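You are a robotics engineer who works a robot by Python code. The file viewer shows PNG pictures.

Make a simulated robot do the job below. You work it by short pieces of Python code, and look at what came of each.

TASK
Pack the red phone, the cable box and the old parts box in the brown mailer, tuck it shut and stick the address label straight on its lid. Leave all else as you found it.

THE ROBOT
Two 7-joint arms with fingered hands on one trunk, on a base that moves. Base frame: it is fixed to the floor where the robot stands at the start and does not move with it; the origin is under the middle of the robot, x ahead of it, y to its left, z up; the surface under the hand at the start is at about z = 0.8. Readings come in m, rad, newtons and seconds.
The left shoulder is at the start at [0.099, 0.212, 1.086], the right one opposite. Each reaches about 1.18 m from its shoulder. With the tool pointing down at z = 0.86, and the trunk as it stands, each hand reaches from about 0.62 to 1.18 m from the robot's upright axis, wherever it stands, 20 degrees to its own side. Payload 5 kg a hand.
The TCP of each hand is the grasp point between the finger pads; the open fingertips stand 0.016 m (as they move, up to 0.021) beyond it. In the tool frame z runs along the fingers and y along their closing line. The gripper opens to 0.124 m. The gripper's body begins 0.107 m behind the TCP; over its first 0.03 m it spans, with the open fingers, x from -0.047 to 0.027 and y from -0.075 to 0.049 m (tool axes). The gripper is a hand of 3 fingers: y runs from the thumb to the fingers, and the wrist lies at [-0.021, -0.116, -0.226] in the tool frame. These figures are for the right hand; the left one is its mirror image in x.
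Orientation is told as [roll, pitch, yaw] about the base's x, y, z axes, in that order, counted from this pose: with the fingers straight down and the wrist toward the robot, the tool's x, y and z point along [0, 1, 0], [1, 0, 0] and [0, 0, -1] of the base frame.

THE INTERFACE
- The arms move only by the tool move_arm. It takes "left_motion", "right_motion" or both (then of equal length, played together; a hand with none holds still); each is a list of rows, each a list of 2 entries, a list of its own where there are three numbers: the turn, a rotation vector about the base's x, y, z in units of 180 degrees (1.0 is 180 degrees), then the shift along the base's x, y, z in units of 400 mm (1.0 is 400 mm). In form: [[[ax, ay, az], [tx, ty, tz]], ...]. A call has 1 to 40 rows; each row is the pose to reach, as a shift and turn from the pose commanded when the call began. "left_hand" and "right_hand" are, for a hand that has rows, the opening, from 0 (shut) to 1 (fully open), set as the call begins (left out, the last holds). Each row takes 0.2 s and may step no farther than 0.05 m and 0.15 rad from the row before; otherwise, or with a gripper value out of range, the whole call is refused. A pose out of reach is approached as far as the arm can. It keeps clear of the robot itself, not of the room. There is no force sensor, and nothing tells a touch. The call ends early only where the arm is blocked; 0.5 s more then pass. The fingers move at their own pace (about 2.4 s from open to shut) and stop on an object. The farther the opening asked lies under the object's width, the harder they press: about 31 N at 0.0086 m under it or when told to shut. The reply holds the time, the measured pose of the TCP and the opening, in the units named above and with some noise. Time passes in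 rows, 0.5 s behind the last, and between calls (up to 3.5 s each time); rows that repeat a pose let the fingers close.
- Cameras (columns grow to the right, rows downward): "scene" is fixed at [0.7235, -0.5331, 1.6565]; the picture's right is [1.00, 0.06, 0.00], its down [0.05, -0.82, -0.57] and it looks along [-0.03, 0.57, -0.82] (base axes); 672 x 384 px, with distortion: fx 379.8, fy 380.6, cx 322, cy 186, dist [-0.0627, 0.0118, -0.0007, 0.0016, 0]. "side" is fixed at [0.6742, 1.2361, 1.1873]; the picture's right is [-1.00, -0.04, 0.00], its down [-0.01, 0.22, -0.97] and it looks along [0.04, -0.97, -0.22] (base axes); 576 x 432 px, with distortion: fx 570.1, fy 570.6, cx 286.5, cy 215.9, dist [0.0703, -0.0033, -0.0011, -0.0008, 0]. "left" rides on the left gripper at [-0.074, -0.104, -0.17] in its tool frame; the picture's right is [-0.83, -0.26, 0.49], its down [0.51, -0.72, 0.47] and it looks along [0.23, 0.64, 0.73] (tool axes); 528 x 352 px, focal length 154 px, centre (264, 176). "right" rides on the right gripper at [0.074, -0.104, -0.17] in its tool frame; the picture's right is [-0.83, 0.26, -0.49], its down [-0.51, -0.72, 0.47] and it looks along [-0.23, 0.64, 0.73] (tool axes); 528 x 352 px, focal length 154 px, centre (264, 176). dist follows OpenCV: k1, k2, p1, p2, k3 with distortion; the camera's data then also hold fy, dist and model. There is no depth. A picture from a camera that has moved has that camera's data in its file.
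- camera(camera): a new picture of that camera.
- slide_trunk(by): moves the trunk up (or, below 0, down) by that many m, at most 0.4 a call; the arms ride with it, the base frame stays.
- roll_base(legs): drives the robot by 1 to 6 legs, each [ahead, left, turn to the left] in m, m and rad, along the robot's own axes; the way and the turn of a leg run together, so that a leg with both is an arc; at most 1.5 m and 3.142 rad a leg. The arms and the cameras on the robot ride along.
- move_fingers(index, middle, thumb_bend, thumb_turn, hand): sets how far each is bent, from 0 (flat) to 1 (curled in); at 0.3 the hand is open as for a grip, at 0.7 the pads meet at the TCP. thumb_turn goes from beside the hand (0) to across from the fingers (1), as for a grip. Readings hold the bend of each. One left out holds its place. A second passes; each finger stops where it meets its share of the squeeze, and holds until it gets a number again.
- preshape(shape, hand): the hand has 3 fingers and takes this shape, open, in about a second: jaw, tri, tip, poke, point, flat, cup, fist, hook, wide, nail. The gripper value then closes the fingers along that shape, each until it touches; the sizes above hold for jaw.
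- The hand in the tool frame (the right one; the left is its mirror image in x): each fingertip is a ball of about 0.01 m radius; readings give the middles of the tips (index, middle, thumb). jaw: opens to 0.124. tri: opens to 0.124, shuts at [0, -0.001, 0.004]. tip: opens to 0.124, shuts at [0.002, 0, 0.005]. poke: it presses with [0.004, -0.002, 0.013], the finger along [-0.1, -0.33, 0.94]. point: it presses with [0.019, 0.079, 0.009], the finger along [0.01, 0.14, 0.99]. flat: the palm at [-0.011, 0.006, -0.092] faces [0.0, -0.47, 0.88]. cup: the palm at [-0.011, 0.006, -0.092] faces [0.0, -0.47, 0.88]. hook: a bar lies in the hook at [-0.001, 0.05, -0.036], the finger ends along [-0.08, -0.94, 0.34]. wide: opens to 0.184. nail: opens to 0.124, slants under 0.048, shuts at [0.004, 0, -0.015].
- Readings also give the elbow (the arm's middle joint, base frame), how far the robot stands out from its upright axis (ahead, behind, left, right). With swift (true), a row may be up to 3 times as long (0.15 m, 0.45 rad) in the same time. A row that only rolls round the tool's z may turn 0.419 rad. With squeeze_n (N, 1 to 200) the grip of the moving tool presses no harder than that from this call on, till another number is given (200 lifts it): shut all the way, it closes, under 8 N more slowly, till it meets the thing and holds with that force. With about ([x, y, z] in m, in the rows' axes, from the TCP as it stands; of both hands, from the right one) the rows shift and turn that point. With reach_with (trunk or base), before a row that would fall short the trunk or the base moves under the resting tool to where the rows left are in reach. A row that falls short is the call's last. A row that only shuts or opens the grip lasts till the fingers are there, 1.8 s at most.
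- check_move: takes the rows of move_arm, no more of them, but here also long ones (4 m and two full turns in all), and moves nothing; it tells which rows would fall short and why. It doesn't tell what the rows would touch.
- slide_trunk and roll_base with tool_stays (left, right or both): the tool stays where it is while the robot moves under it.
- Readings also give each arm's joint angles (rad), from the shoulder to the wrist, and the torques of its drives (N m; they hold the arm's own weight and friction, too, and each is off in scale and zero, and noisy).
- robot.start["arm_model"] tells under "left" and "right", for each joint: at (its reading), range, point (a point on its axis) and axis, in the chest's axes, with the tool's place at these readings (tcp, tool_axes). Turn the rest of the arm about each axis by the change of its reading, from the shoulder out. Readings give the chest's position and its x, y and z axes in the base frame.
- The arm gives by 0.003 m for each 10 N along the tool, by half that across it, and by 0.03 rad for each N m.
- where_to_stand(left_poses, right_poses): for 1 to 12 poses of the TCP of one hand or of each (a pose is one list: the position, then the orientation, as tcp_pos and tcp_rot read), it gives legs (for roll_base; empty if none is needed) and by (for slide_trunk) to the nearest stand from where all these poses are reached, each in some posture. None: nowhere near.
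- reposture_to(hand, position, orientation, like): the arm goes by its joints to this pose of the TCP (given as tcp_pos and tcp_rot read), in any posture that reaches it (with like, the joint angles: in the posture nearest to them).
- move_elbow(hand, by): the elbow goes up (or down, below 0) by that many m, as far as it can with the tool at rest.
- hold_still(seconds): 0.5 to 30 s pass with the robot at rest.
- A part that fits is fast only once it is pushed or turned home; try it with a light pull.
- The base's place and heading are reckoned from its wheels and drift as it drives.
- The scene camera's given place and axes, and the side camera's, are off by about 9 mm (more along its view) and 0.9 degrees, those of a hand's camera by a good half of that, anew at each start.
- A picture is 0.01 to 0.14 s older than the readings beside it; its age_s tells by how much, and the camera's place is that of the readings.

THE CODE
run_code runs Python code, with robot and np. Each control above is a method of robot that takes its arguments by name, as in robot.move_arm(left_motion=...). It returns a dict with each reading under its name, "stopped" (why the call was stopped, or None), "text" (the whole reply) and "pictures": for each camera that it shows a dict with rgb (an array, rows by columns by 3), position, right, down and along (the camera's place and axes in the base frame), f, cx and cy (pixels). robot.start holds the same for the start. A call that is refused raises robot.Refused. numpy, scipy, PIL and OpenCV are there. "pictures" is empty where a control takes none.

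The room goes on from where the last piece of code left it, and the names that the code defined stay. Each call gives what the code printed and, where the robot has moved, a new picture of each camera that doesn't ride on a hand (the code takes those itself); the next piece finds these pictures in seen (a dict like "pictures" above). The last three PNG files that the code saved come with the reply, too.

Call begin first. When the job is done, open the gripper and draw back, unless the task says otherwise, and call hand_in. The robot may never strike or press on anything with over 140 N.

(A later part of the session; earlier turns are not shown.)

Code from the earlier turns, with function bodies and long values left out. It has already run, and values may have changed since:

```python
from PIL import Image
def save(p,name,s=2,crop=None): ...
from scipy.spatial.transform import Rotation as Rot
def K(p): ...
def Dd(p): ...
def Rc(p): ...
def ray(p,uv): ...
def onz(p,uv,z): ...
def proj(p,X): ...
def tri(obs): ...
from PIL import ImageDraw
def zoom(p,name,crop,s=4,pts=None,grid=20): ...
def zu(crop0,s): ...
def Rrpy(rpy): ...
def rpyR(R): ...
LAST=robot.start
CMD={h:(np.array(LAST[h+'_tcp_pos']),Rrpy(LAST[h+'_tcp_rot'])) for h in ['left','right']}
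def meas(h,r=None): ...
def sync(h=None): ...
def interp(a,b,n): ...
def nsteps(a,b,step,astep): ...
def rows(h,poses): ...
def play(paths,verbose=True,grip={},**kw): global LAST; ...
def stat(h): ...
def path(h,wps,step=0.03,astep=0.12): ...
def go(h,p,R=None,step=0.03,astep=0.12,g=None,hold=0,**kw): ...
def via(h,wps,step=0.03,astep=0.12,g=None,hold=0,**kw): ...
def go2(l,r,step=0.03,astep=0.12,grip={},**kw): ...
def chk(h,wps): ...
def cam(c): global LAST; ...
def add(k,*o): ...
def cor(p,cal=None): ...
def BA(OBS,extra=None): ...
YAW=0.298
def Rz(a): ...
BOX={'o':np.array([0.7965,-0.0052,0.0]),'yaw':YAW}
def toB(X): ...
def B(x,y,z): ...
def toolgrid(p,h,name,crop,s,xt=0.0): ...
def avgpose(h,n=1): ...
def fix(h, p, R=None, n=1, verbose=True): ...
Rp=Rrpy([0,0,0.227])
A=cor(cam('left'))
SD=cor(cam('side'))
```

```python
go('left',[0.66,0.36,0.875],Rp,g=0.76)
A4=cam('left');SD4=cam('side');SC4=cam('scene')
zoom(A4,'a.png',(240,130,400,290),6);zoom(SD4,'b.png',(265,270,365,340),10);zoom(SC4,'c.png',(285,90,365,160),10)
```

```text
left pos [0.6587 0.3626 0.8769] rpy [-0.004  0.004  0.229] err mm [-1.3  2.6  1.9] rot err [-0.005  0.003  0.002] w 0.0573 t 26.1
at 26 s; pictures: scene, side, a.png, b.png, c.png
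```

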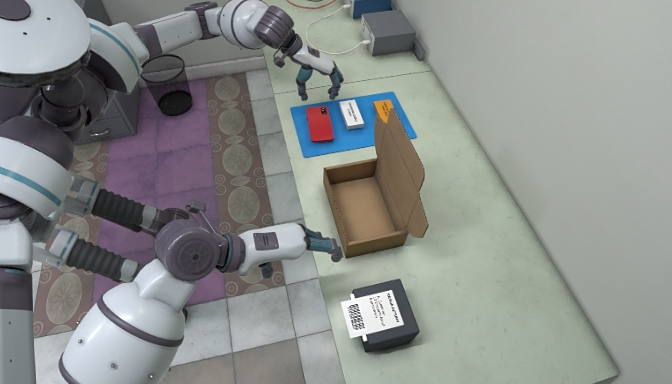

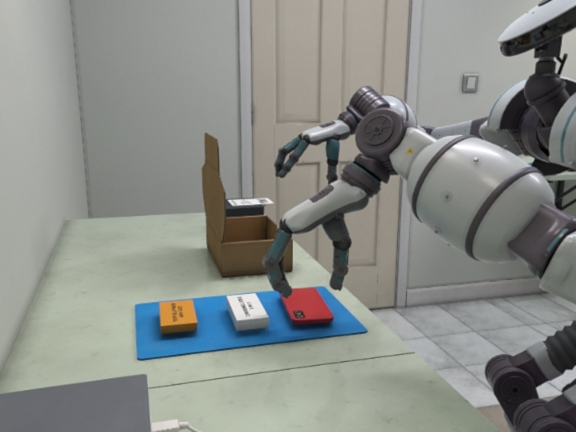

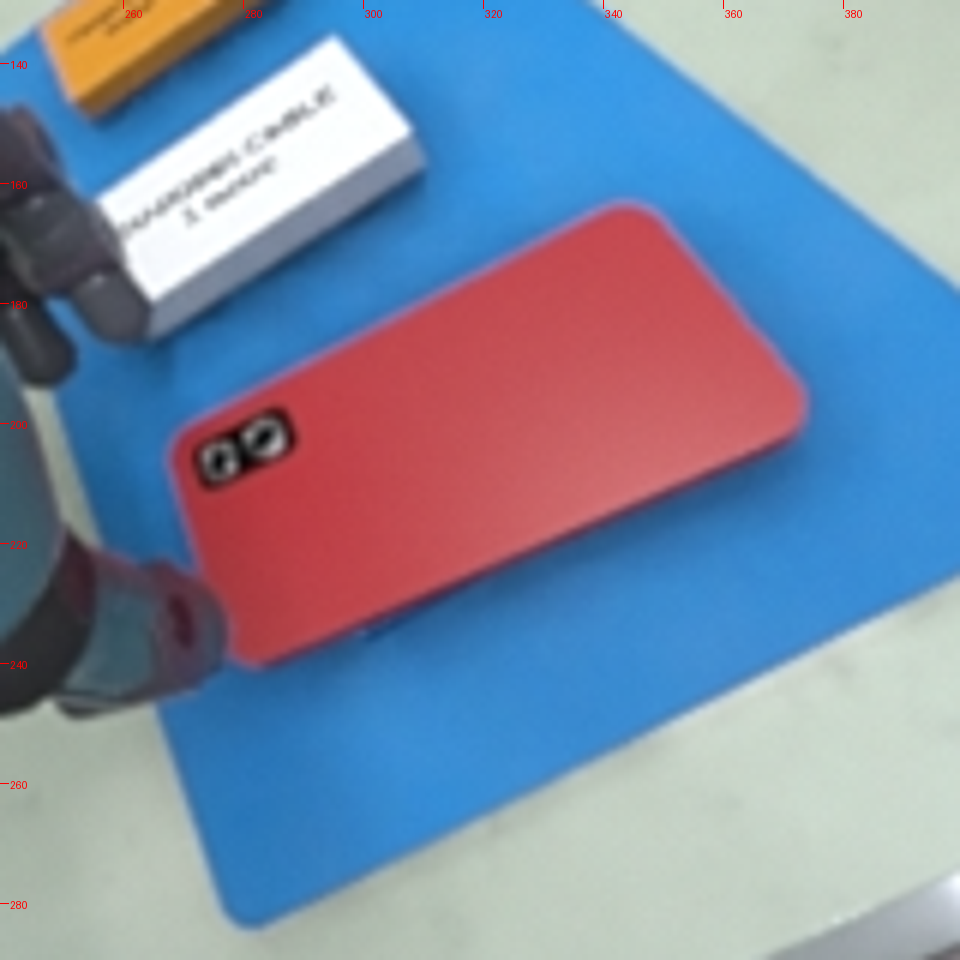

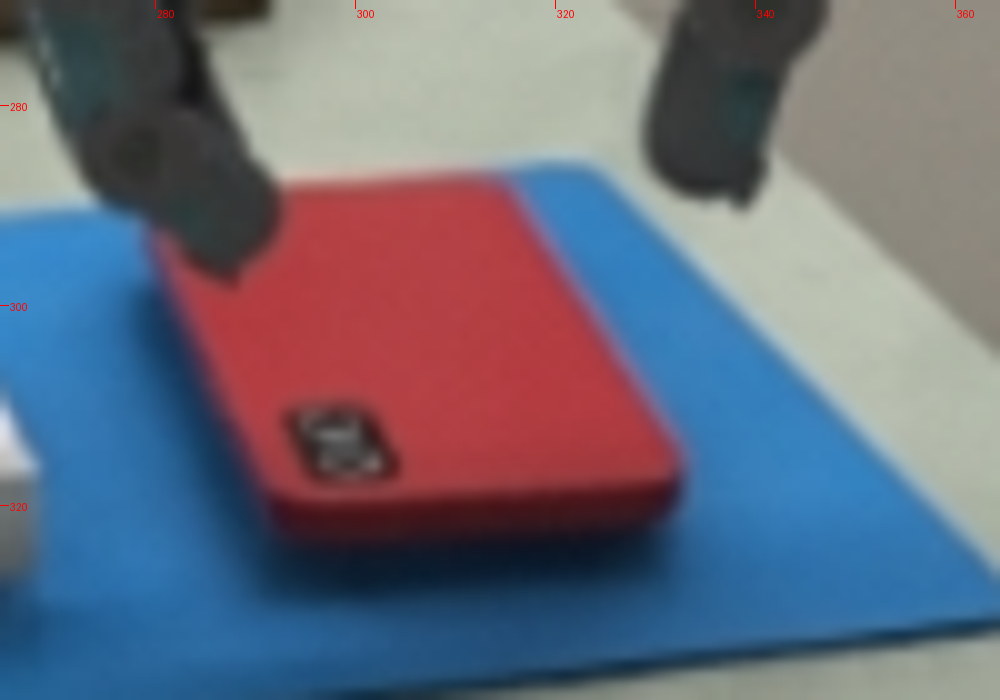

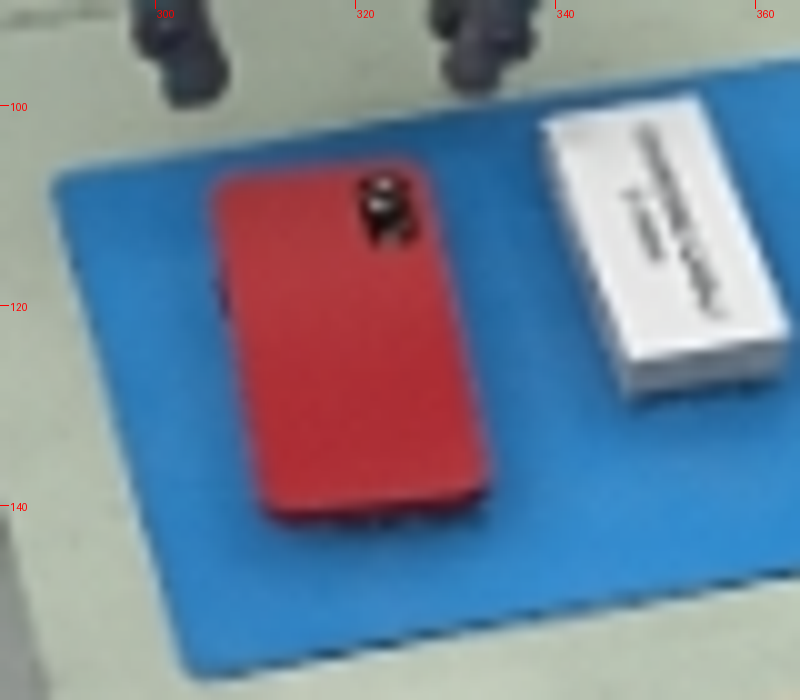

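```python
fa=zu((240,130),6);fs=zu((265,270),10);fc=zu((285,90),10)
a,sd_,sc_=cor(A4),cor(SD4),cor(SC4)
ph={'p1':[(a,fa(237,673)),(sd_,fs(700,472)),(sc_,fc(205,176))],'p2':[(a,fa(160,437)),(sd_,fs(272,502)),(sc_,fc(425,154))],'p3':[(a,fa(640,187)),(sd_,fs(132,194)),(sc_,fc(495,487))],'p4':[(a,fa(826,414)),(sd_,fs(503,172)),(sc_,fc(265,510))]}
Q={}
for k,o in ph.items(): Q[k],e=tri(o); print(k,Q[k],e)
print(tri([(a,fa(243,447)),(sd_,fs(340,443)),(sc_,fc(385,208))]))
c=np.mean(list(Q.values()),0); d=(Q['p1']+Q['p2']-Q['p3']-Q['p4'])/2; print(c,np.arctan2(-d[0],d[1]),np.linalg.norm(d),np.linalg.norm((Q['p2']+Q['p3']-Q['p1']-Q['p4'])/2))
print(LAST['text'])
```

```text
p1 [0.6167 0.365  0.8216] [[-0.7, 0.8], [-0.3, -0.5], [0.2, 0.4]]
p2 [0.6857 0.3803 0.8213] [[-0.5, -0.0], [-0.0, -0.2], [-0.0, 0.3]]
p3 [0.7143 0.2379 0.8202] [[-0.7, 0.3], [0.0, -0.5], [-0.0, 0.3]]
p4 [0.646  0.2248 0.8205] [[-0.5, 0.4], [-0.3, -0.4], [-0.1, 0.2]]
(array([0.6749, 0.3549, 0.8211]), [[-0.4, 0.3], [0.0, -0.4], [0.1, 0.3]])
[0.6657 0.302  0.8209] 0.20243650634298757 0.1441939043726899 0.07013688502341417
time_s: 26.1
left_tcp_pos: [0.6587, 0.3626, 0.8769]
left_tcp_rot: [-0.004, 0.004, 0.229]
left_gripper_width: 0.0573
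left_shape: jaw
left_bend: [0.5, 0.5, 0.52, 1.0]
left_fingertips: [[-0.0095, 0.0411, 0.0044], [0.0149, 0.0413, 0.0053], [0.0007, -0.0418, 0.0037]]
left_joint angles: [1.257, 1.164, -0.431, 2.241, 0.892, -1.607, 0.963]
left_joint torques: [24.17, 22.65, 15.04, 2.47, -0.81, 0.68, -0.12]
left_elbow: [0.2427, 0.6443, 0.9432]
right_tcp_pos: [0.6592, -0.2228, 0.9496]
right_tcp_rot: [0.006, -0.297, 0.298]
right_gripper_width: 0.1234
right_shape: jaw
right_bend: [0.3, 0.3, 0.3, 0.97]
right_fingertips: [[0.0089, 0.0703, 0.0041], [-0.0161, 0.072, 0.0042], [0.0001, -0.0724, 0.0016]]
right_joint angles: [1.553, 1.204, -0.717, 2.381, -2.21, 1.204, -2.335]
right_joint torques: [18.67, 10.72, 17.62, 0.1, -0.78, -1.06, 0.44]
right_elbow: [0.2709, -0.6494, 0.9932]
left joints allow a turn about the tool's z of: [4.014, -1.92]
trunk travel left (down, up): [-0.275, 0.288]
robot x, y, heading: [0.0021, -0.0007, -0.004]
stands out: [0.75, 0.297, 0.74, 0.74]
chest position: [0.0831, 0.0003, 1.0983]
chest axes: [[0.8078, -0.0001, -0.5894], [0.0001, 1.0, 0.0], [0.5894, 0.0, 0.8078]]
at 26 s; pictures: none, as the robot has not moved
```

```python
AM=robot.start['arm_model']
def chest(r=None):
    r=r or LAST; return np.array(r['chest position']),np.array(r['chest axes']).T
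def fk(h,q,r=None):
    m=AM[h]; R=np.eye(3); t=np.zeros(3); ax=[];pt=[]
    for i in range(7):
        a=R@np.array(m['axis'][i]); p=R@np.array(m['point'][i])+t
        ax.append(a);pt.append(p)
        Q=Rot.from_rotvec(a/np.linalg.norm(a)*(q[i]-m['at'][i])).as_matrix(); R=Q@R; t=Q@(t-p)+p
    cp,cR=chest(r)
    return cp+cR@(R@np.array(m['tcp'])+t),cR@R@np.array(m['tool_axes']).T,(cR@np.array(ax).T).T,cp+(cR@np.array(pt).T).T
def jac(h,q,r=None):
    p,R,ax,pt=fk(h,q,r); return np.vstack([np.cross(ax,p-pt).T,ax.T])
p,R,_,_=fk('left',LAST['left_joint angles']);print(p,rpyR(R))
def tau(h): return np.array(LAST[h+'_joint torques'])
def force(h,t0):
    J=jac(h,LAST[h+'_joint angles'])[:3]; w=np.array([1,1,1,1.5,4,4,4.])
    return -np.linalg.lstsq(J.T*w[:,None],(tau(h)-t0)*w,rcond=None)[0]
Rp=Rrpy([0,0,0.202])
go('left',[0.6667,0.3005,0.85],Rp,g=0.74,hold=2)
go('left',[0.6667,0.3005,0.824],Rp,step=0.008); t0=tau('left')
for z in [0.820,0.818,0.8165,0.815]:
    go('left',[0.6675,0.3005,z],Rp); print(force('left',t0),LAST['left_fingertips'])
SD=cor(cam('side'));zoom(SD,'b.png',(250,250,360,340),9,pts=[meas('left')[0]+meas('left')[1]@np.array(f) for f in LAST['left_fingertips']])
```

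```text
[0.6586 0.3629 0.876 ] [-0.0029  0.0038  0.2274]
left pos [0.6648 0.303  0.8535] rpy [-0.005  0.005  0.203] err mm [-1.9  2.5  3.5] rot err [-0.006  0.004  0.001] w 0.0937 t 27.8
left pos [0.6651 0.3025 0.8241] rpy [-0.005  0.005  0.203] err mm [-1.6  2.   0.1] rot err [-0.006  0.004  0.001] w 0.0937 t 29.0
left pos [0.6662 0.3004 0.8229] rpy [-0.005  0.005  0.203] err mm [-1.3 -0.1  2.9] rot err [-0.006  0.004  0.001] w 0.0936 t 29.6
[ 0.5127  0.0107 -0.2627] [[-0.0091, 0.0555, 0.0053], [0.0148, 0.0549, 0.0056], [-0.0005, -0.0574, 0.0036]]
left pos [0.6666 0.3009 0.8194] rpy [-0.005  0.003  0.203] err mm [-0.9  0.4  1.4] rot err [-0.006  0.002  0.001] w 0.0938 t 30.3
[ 0.7282  0.0196 -0.3047] [[-0.0091, 0.0555, 0.0053], [0.0148, 0.0564, 0.0051], [-0.0005, -0.0574, 0.0036]]
left pos [0.6677 0.3008 0.8188] rpy [-0.003  0.     0.202] err mm [0.2 0.3 2.3] rot err [-0.003 -0.001 -0.   ] w 0.0932 t 31.0
[ 0.3032 -0.5512  2.2007] [[-0.0091, 0.0555, 0.0053], [0.0147, 0.0545, 0.0054], [-0.0005, -0.0574, 0.0036]]
left pos [0.6674 0.3024 0.8198] rpy [-0.003 -0.002  0.2  ] err mm [-0.1  1.9  4.8] rot err [-0.003 -0.003 -0.002] w 0.0932 t 31.5
[ 0.6771 -0.412   5.3684] [[-0.0091, 0.0555, 0.0053], [0.0158, 0.0544, 0.0049], [-0.0005, -0.0574, 0.0036]]
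at 32 s; pictures: scene, side, b.png
```

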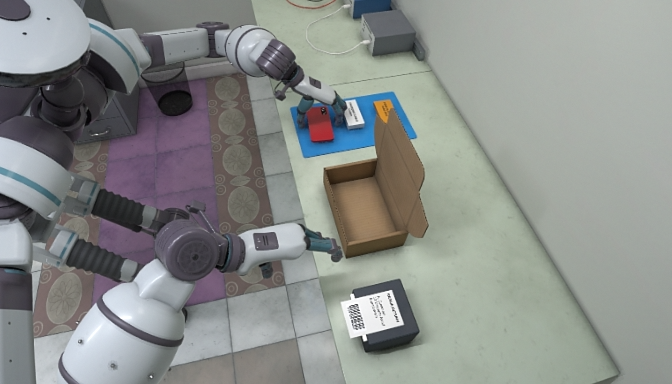

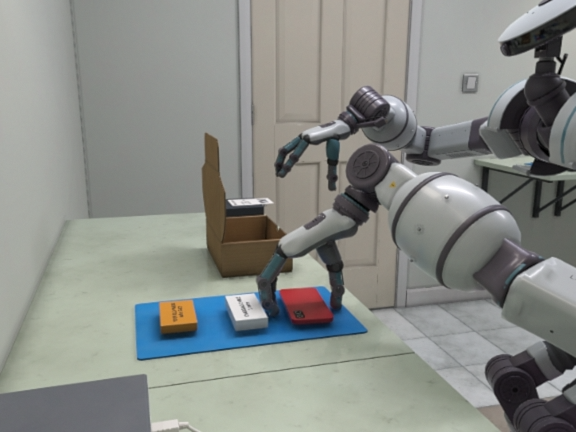

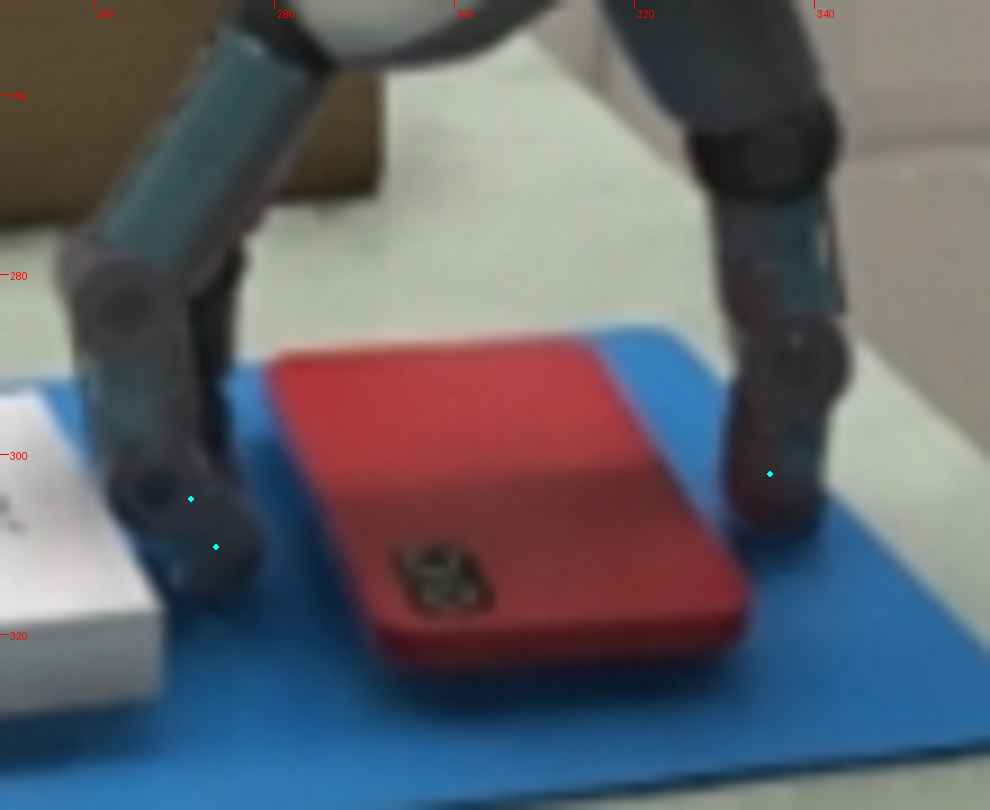

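```python
def tips(h):
    p,R=meas(h); return np.array([p+R@np.array(f) for f in LAST[h+'_fingertips']])
go('left',[0.6665,0.3005,0.8170],Rp)
go('left',CMD['left'][0],g=0.0,squeeze_n=7,hold=5)
print(force('left',t0),LAST['left_fingertips'])
go('left',CMD['left'][0],hold=2)
print(force('left',t0),LAST['left_fingertips'])
SD=cor(cam('side'));zoom(SD,'b.png',(250,250,360,340),9,pts=tips('left'))
A=cor(cam('left'));zoom(A,'a.png',(210,130,340,270),7,pts=tips('left'))
```

```text
left pos [0.665  0.3033 0.8194] rpy [-0.003  0.     0.2  ] err mm [-1.5  2.8  2.4] rot err [-0.003 -0.001 -0.002] w 0.0943 t 32.1
left pos [0.6654 0.3035 0.8191] rpy [-0.003  0.001  0.202] err mm [-1.1  3.   2.1] rot err [-0.003  0.     0.   ] w 0.0656 t 35.3
[2.3013 0.3639 2.3208] [[-0.0092, 0.0424, 0.0049], [0.0152, 0.043, 0.0054], [0.0, -0.0438, 0.004]]
left pos [0.6654 0.3035 0.8191] rpy [-0.003  0.001  0.202] err mm [-1.1  3.   2.1] rot err [-0.003  0.     0.   ] w 0.0656 t 36.0
[2.1877 0.3809 2.5782] [[-0.0092, 0.0424, 0.0049], [0.0152, 0.043, 0.0054], [0.0, -0.0438, 0.004]]
at 36 s; pictures: scene, side, b.png, a.png
```

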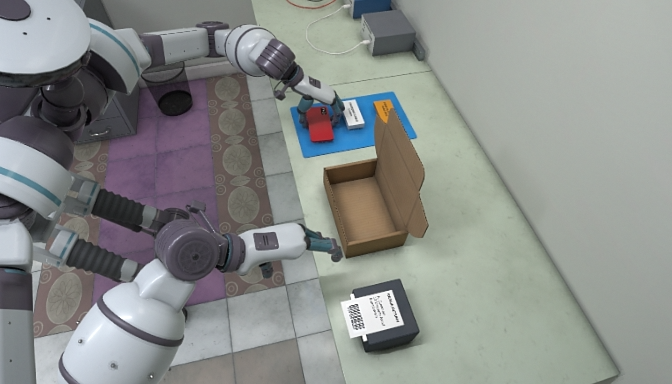

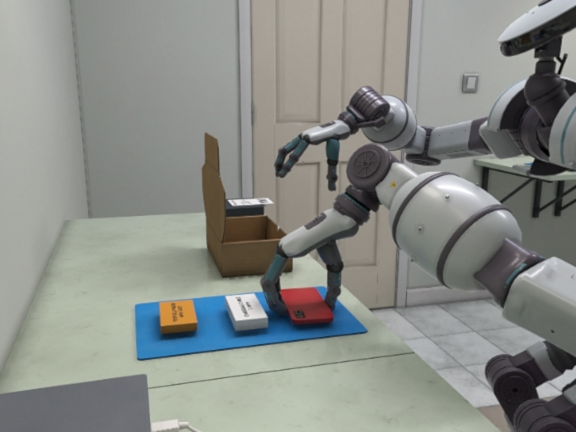

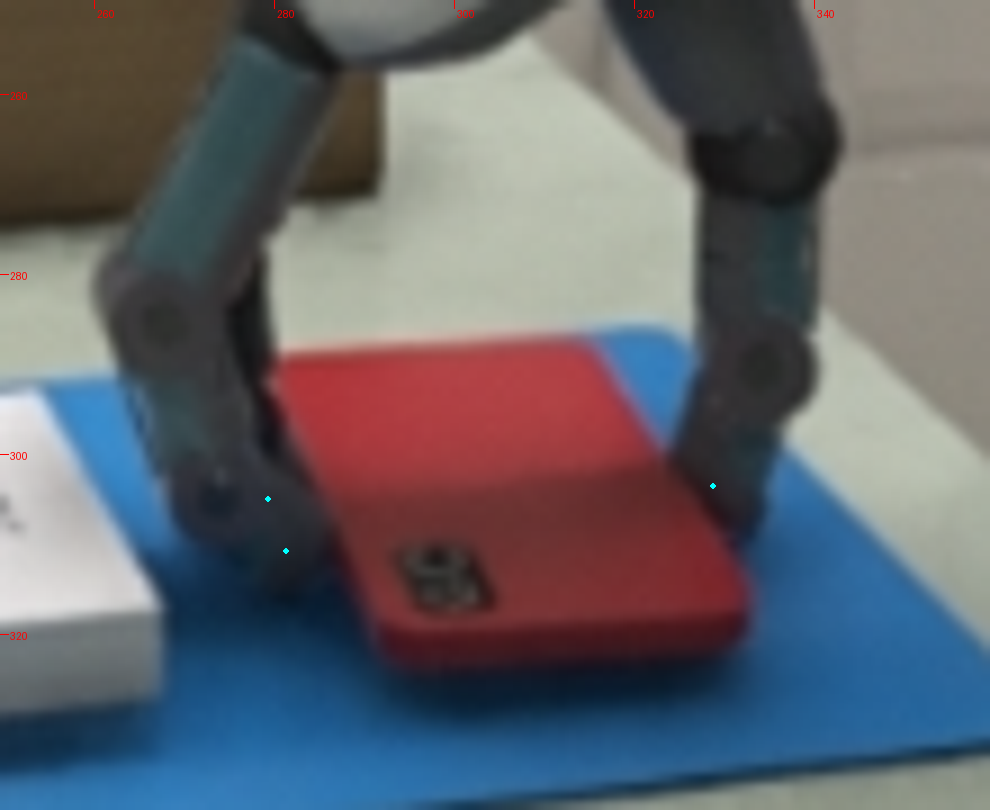

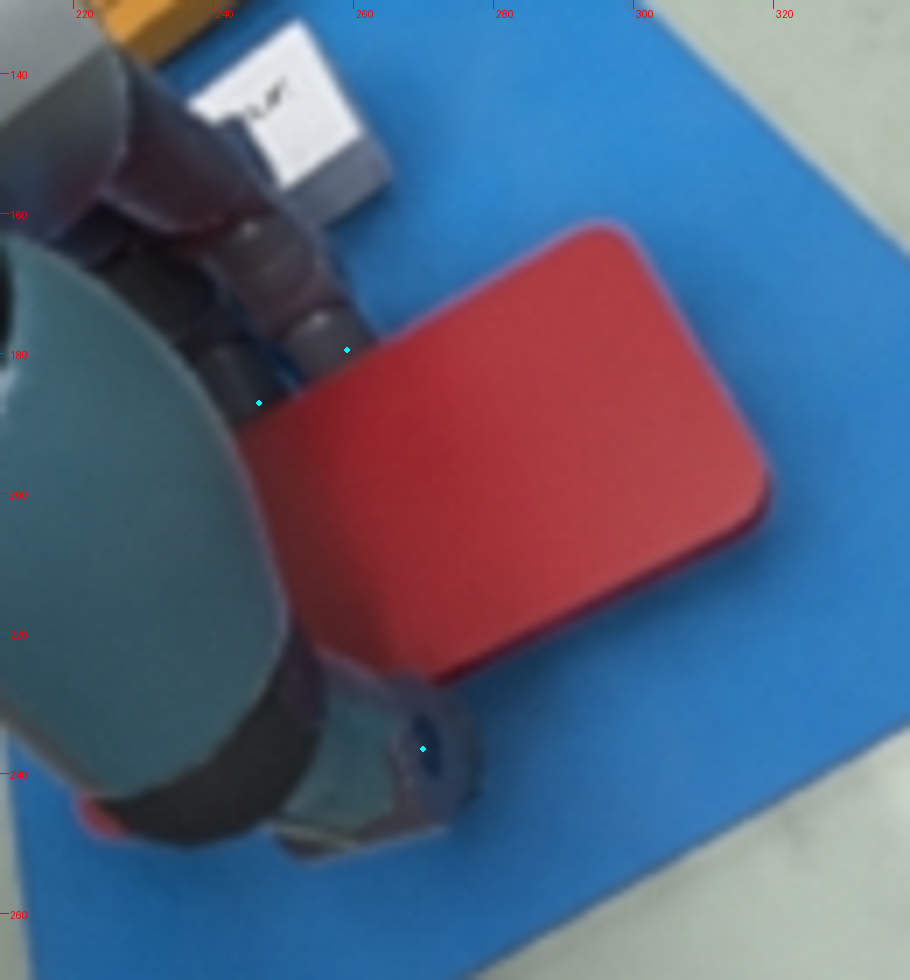

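```python
for dz in [0.005,0.005,0.006]:
    go('left',CMD['left'][0]+[0,0,dz],step=0.003)
    print(force('left',t0),LAST['left_fingertips'])
SD=cor(cam('side'));zoom(SD,'b.png',(250,240,360,340),9,pts=tips('left'))
A=cor(cam('left'));zoom(A,'a.png',(210,130,340,270),7,pts=tips('left'))
```

```text
left pos [0.665  0.3025 0.8232] rpy [-0.005  0.004  0.202] err mm [-1.5  2.   1.2] rot err [-0.006  0.003  0.   ] w 0.0653 t 36.8
[ 0.5436  0.0321 -2.0308] [[-0.0092, 0.0424, 0.0049], [0.0148, 0.0422, 0.005], [0.0, -0.0438, 0.004]]
left pos [0.6662 0.3021 0.8284] rpy [-0.007  0.004  0.202] err mm [-0.3  1.6  1.4] rot err [-0.008  0.003  0.   ] w 0.0653 t 37.5
[ 0.2405  0.164  -1.2538] [[-0.0092, 0.0424, 0.0049], [0.0148, 0.0422, 0.005], [0.0, -0.0438, 0.004]]
left pos [0.6659 0.3024 0.8354] rpy [-0.005  0.004  0.202] err mm [-0.6  1.9  2.4] rot err [-0.006  0.003  0.   ] w 0.0653 t 38.3
[ 0.1837  0.1052 -1.4996] [[-0.0092, 0.0424, 0.0049], [0.0148, 0.0422, 0.005], [0.0, -0.0438, 0.004]]
at 38 s; pictures: scene, side, b.png, a.png
```

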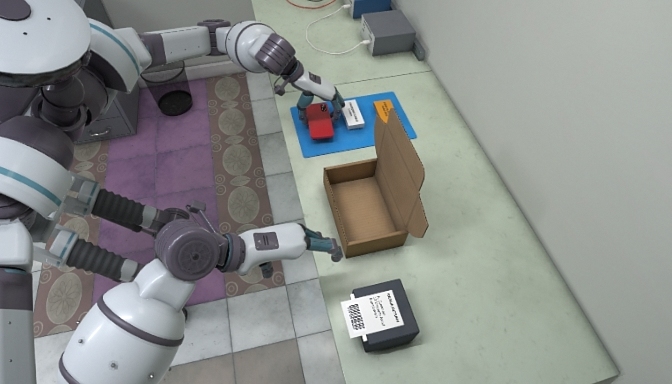

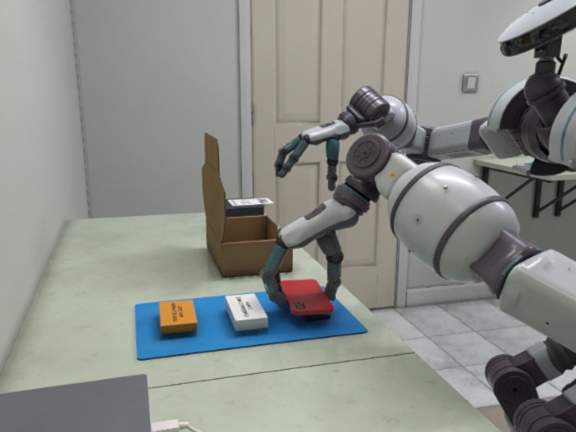

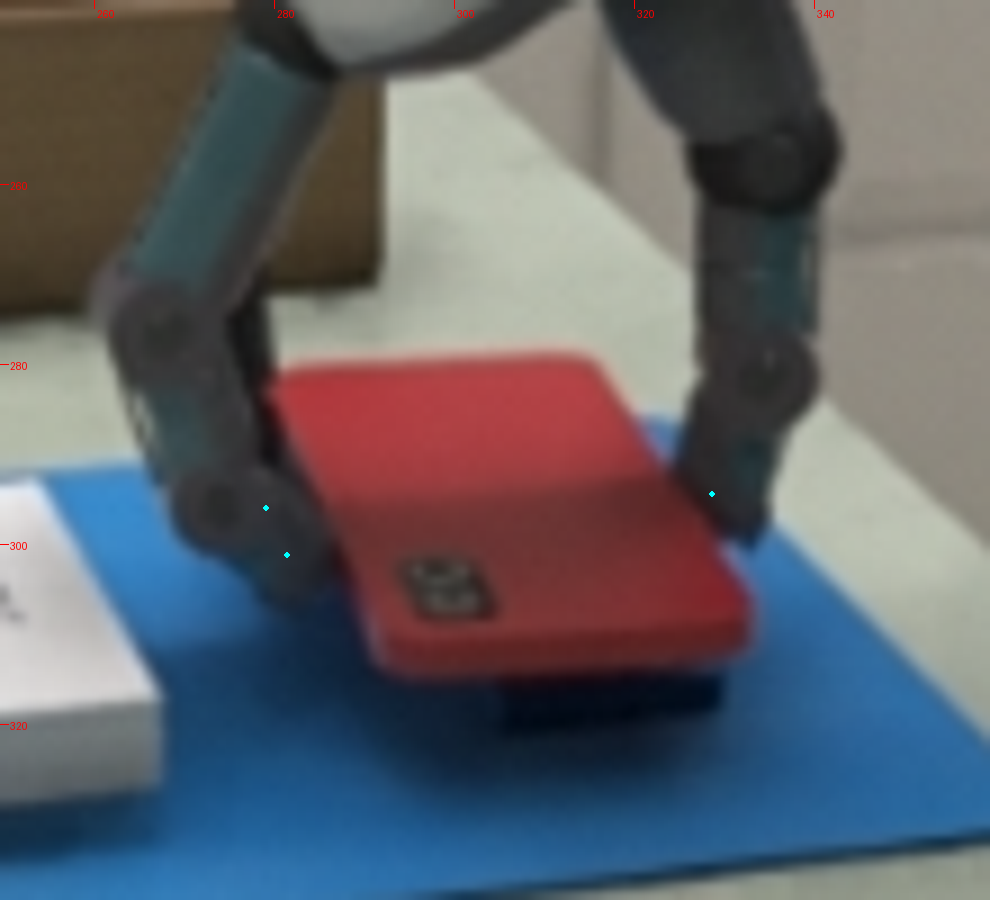

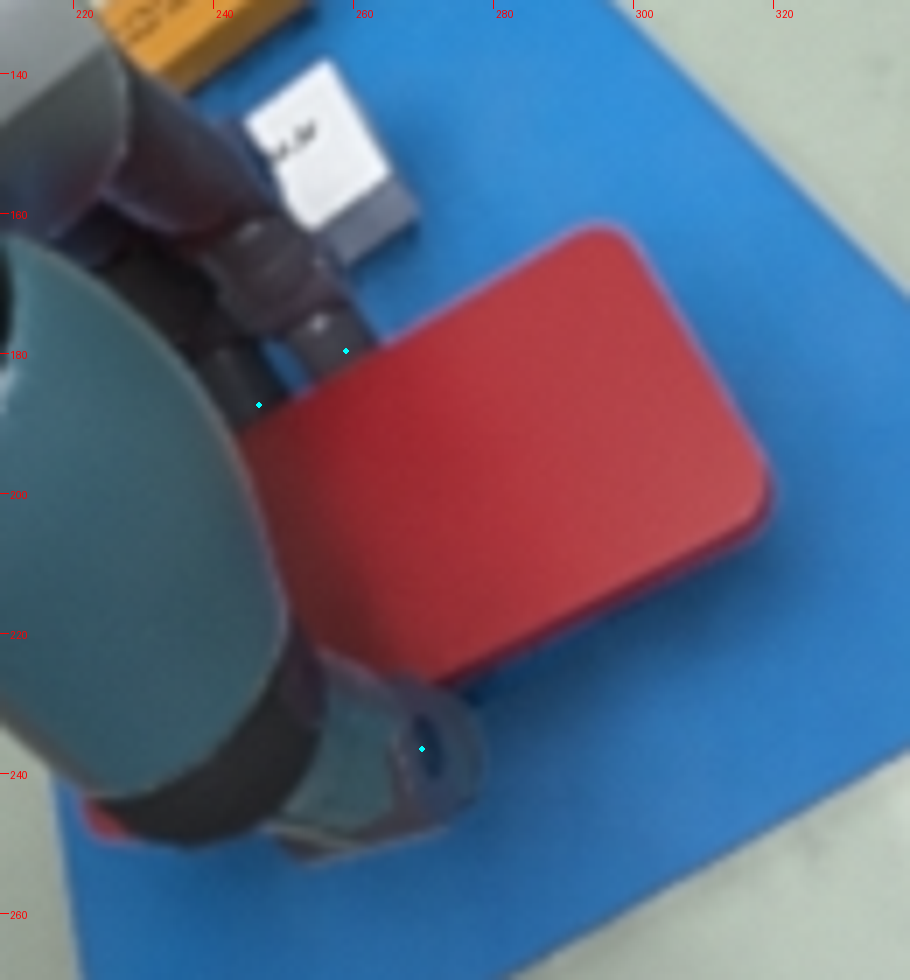

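```python
go('right',[0.68,-0.31,0.98],Rrpy([0,-0.3,0.5]))
RB=Rrpy([0,0,YAW])
def smooth(h,wps,vmax=0.012,amax=0.06,ramp=3):
    # path with eased start and end
    fine=path(h,wps,vmax/10,amax/10); n=len(fine); m=int(np.ceil(n/10))+ramp
    v=np.ones(m); 
    for i in range(min(ramp,m//2)): v[i]=v[-1-i]=(i+1)/(ramp+1)
    idx=np.clip(np.round(np.cumsum(v)/v.sum()*n).astype(int)-1,0,n-1)
    return [fine[i] for i in idx]
def sgo(h,wps,vmax=0.012,amax=0.06,**kw): return play({h:smooth(h,wps,vmax,amax)},**kw)
sgo('left',[([0.667,0.30,0.905],Rp)])
sgo('left',[(B(-0.02,0.15,0.905),RB),(B(-0.02,0.0,0.905),RB),(B(-0.005,0.0,0.905),RB)],vmax=0.016)
print(toB(meas('left')[0]),LAST['left_fingertips'])
SD=cor(cam('side'));zoom(SD,'b.png',(190,120,360,290),6,pts=tips('left'))
A=cor(cam('left'));save(A,'a.png',2);Bq=cor(cam('right'));save(Bq,'c.png',2)
```

```text
right pos [ 0.6808 -0.3102  0.9819] rpy [ 0.004 -0.304  0.497] err mm [ 0.8 -0.2  1.9] rot err [ 0.005 -0.002 -0.002] w 0.1234 t 39.6
left pos [0.6648 0.302  0.9074] rpy [-0.005  0.004  0.202] err mm [-2.2  2.   2.4] rot err [-0.006  0.003  0.   ] w 0.0653 t 42.2
left pos [ 0.7905 -0.0064  0.9075] rpy [-0.004 -0.003  0.294] err mm [-1.2  0.3  2.5] rot err [-0.003 -0.004 -0.004] w 0.0641 t 47.5
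[-0.0061  0.0006  0.9075] [[-0.0092, 0.0424, 0.0049], [0.0148, 0.0422, 0.005], [-0.0004, -0.0442, 0.0032]]
at 48 s; pictures: scene, side, b.png, a.png, c.png
```

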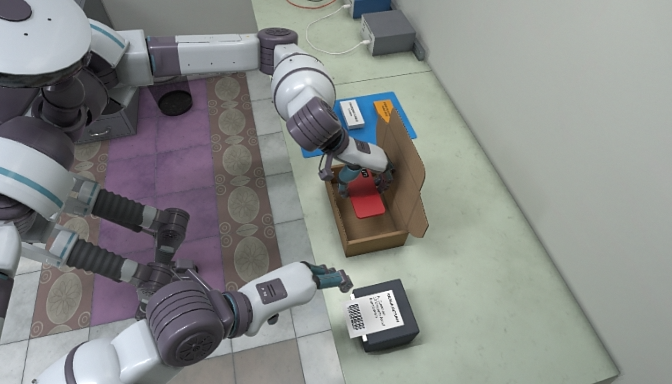

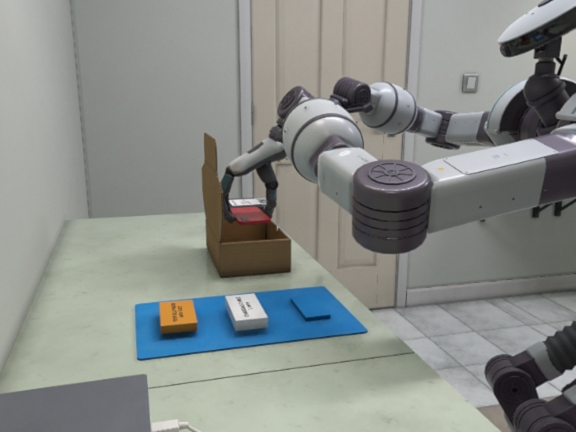

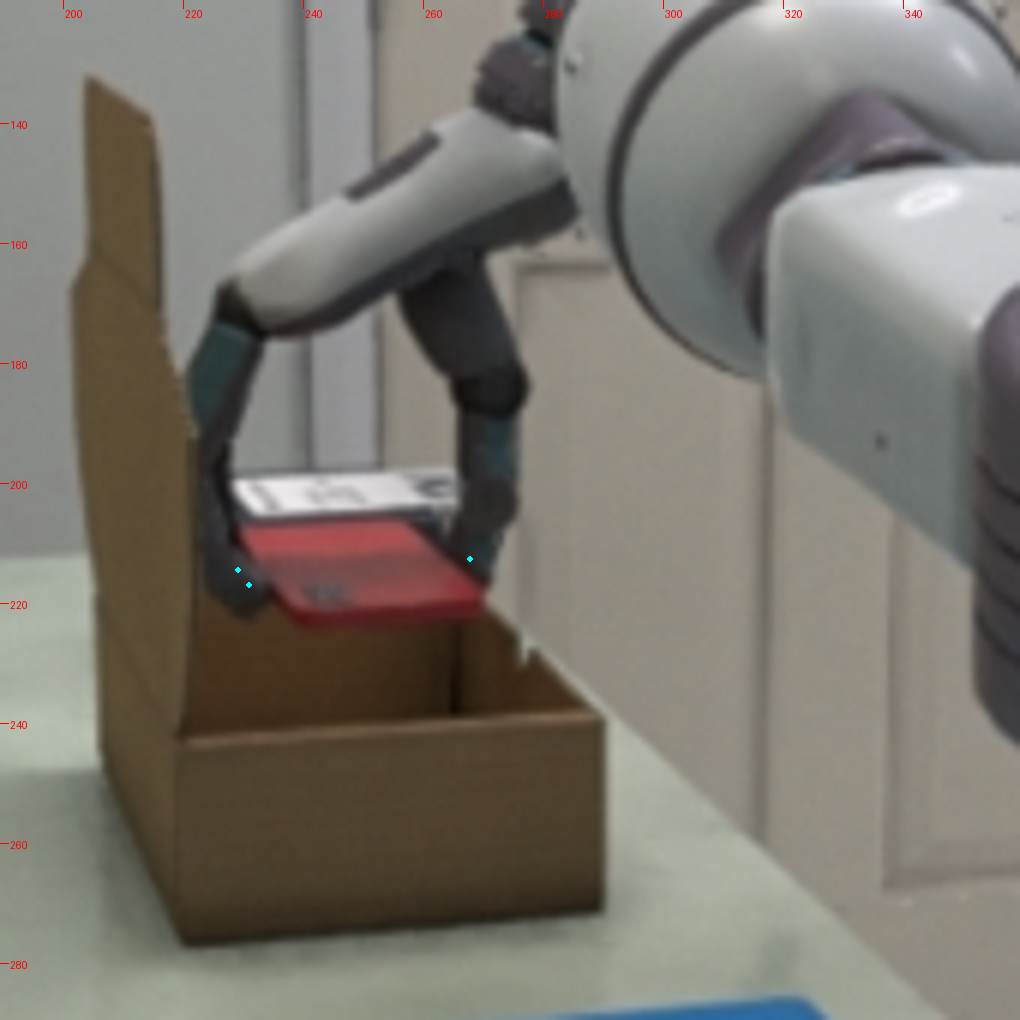

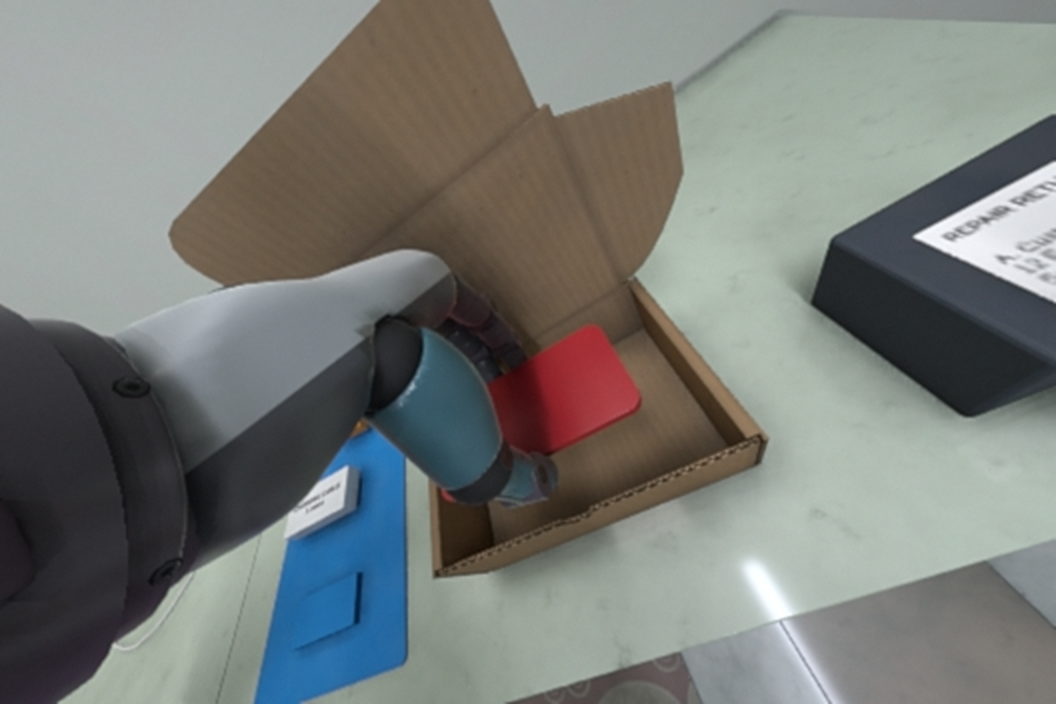

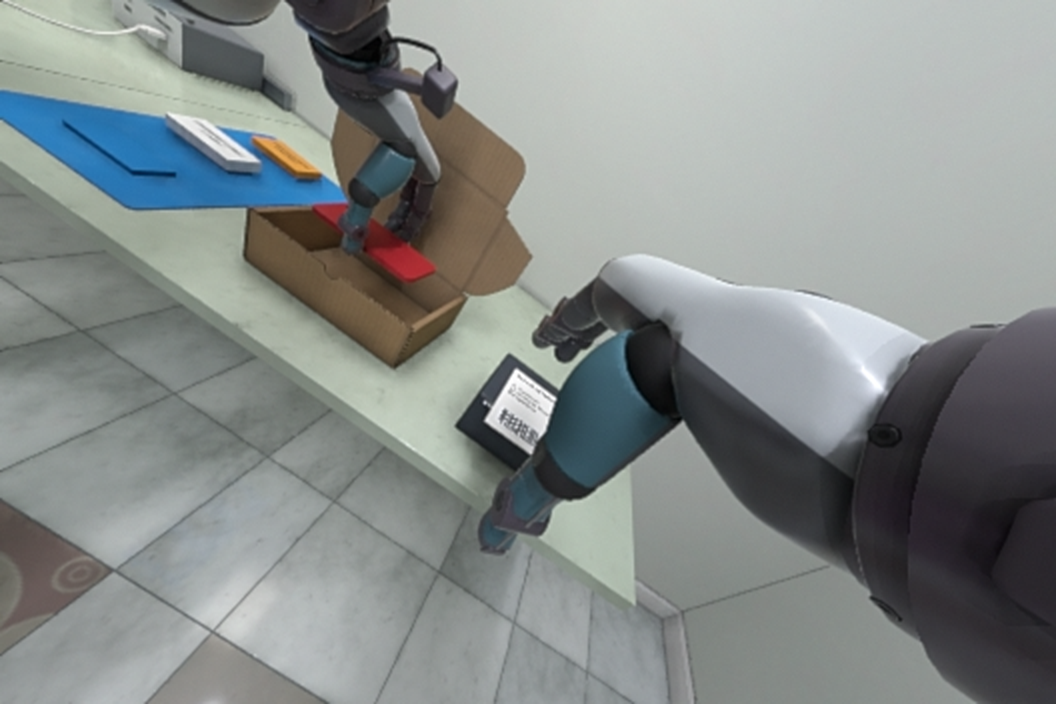

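```python
HX,HY,ZT,ZB=0.0745,0.1162,0.8722,0.8025
def boxlines():
    c=[(-HX,-HY),(-HX,HY),(HX,HY),(HX,-HY)];L=[]
    for i in range(4):
        a,b=c[i],c[(i+1)%4]
        L+=[(B(*a,ZT),B(*b,ZT)),(B(*a,ZB),B(*b,ZB)),(B(*a,ZT),B(*a,ZB))]
    return L
def over(p,name,crop,s,lines=None,pts=None):
    zoom(p,name,crop,s,pts=pts); im=Image.open(name); d=ImageDraw.Draw(im)
    for a,b in (lines if lines is not None else boxlines()):
        X=np.linspace(a,b,8); 
        if np.min((X-p['position'])@np.array(p['along']))<0.01: continue
        q=(proj(p,X)+.5-np.array(crop[:2]))*s; d.line([tuple(x) for x in q],fill=(255,255,0))
    im.save(name)
over(SD,'b.png',(190,120,310,290),6)
over(cor(cam('scene')),'a.png',(310,100,440,270),6)
over(A,'c.png',(200,110,400,310),5)
```

```text
at 48 s; pictures: b.png, a.png, c.png
```

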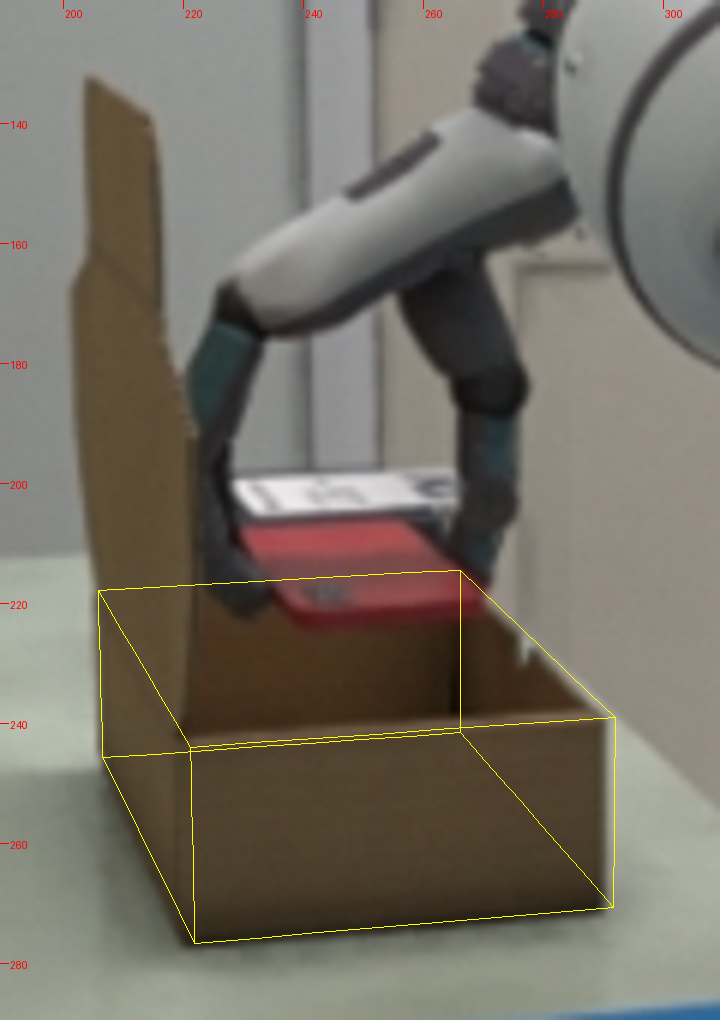

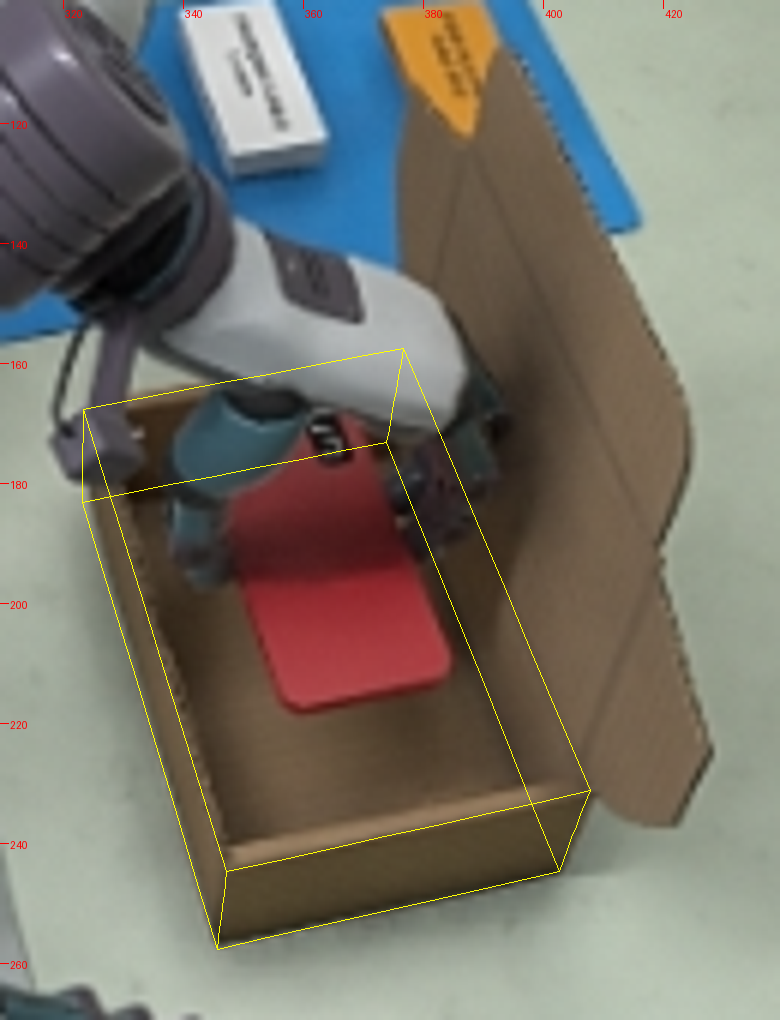

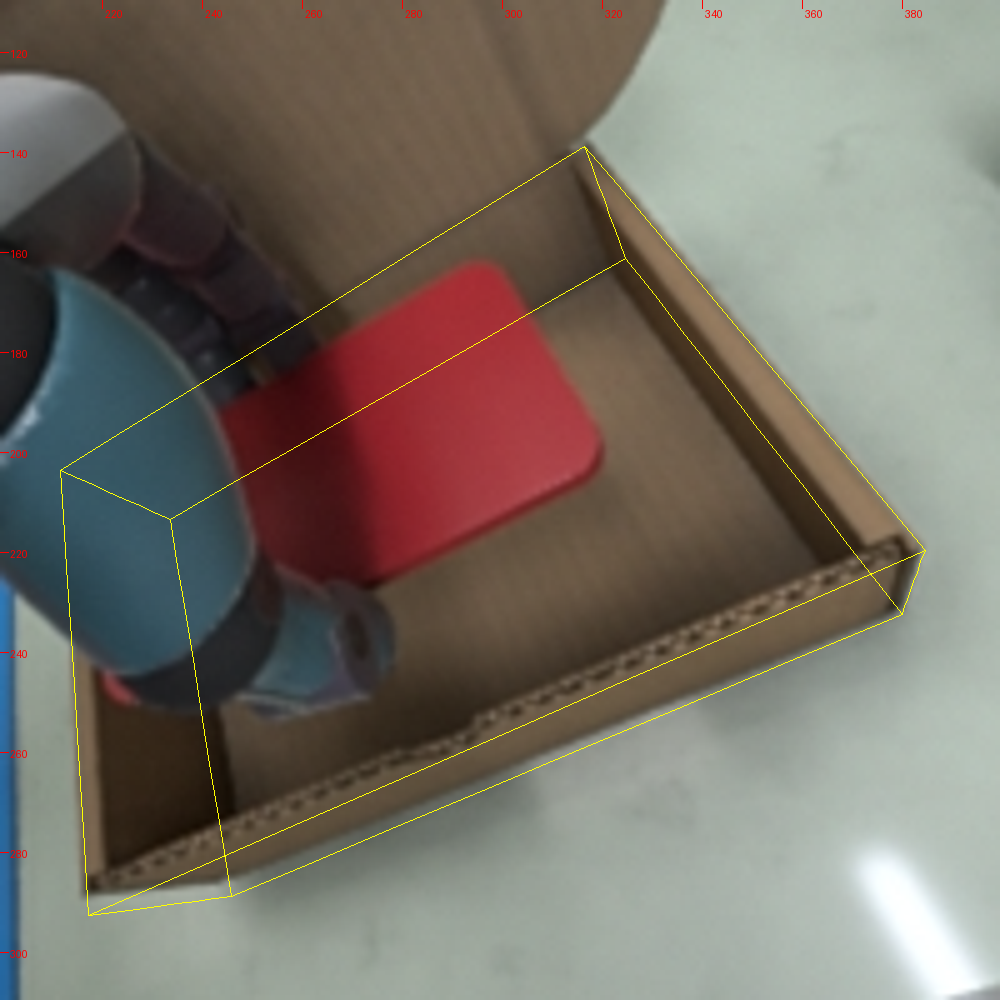

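```python
BOX['o']=B(0.0022,0,0);BOX['yaw']=0.288
Rq=Rrpy([0,0,0.288+0.14])
sgo('left',[(B(-0.006,0.0,0.905),Rq)]); t0=tau('left')
for z in [0.885,0.865,0.85,0.835]:
    sgo('left',[(B(-0.005,0.0,z),Rq)],vmax=0.008); F=force('left',t0); print(F@Rz(BOX['yaw']),toB(meas('left')[0]))
    if np.linalg.norm(F)>6: break
A=cor(cam('left'));over(A,'c.png',(180,90,440,350),4);SD=cor(cam('side'));over(SD,'b.png',(190,150,310,290),6)
```

```text
left pos [ 0.7916 -0.0062  0.9071] rpy [-0.005  0.     0.43 ] err mm [-1.3  0.1  2.1] rot err [-0.005 -0.002  0.002] w 0.0652 t 49.2
left pos [ 0.7926 -0.0042  0.8868] rpy [-0.005  0.     0.43 ] err mm [-1.2  1.8  1.8] rot err [-0.005 -0.002  0.002] w 0.065 t 50.7
[0.0122 0.8884 1.158 ] [-0.0057  0.002   0.8868]
left pos [ 0.7939 -0.0055  0.8657] rpy [-0.005  0.     0.43 ] err mm [0.1 0.5 0.7] rot err [-0.005 -0.002  0.002] w 0.065 t 52.3
[0.6568 0.574  0.0254] [-0.0048  0.0004  0.8657]
left pos [ 0.7932 -0.0045  0.8518] rpy [-0.005  0.     0.43 ] err mm [-0.6  1.5  1.8] rot err [-0.005 -0.002  0.002] w 0.065 t 53.5
[0.7116 0.5097 0.0454] [-0.0052  0.0016  0.8518]
left pos [ 0.7942 -0.0046  0.8359] rpy [-0.005  0.     0.43 ] err mm [0.4 1.4 0.9] rot err [-0.005 -0.002  0.002] w 0.065 t 54.9
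[ 0.8584  0.4625 -0.2058] [-0.0042  0.0012  0.8359]
at 55 s; pictures: scene, side, c.png, b.png
```

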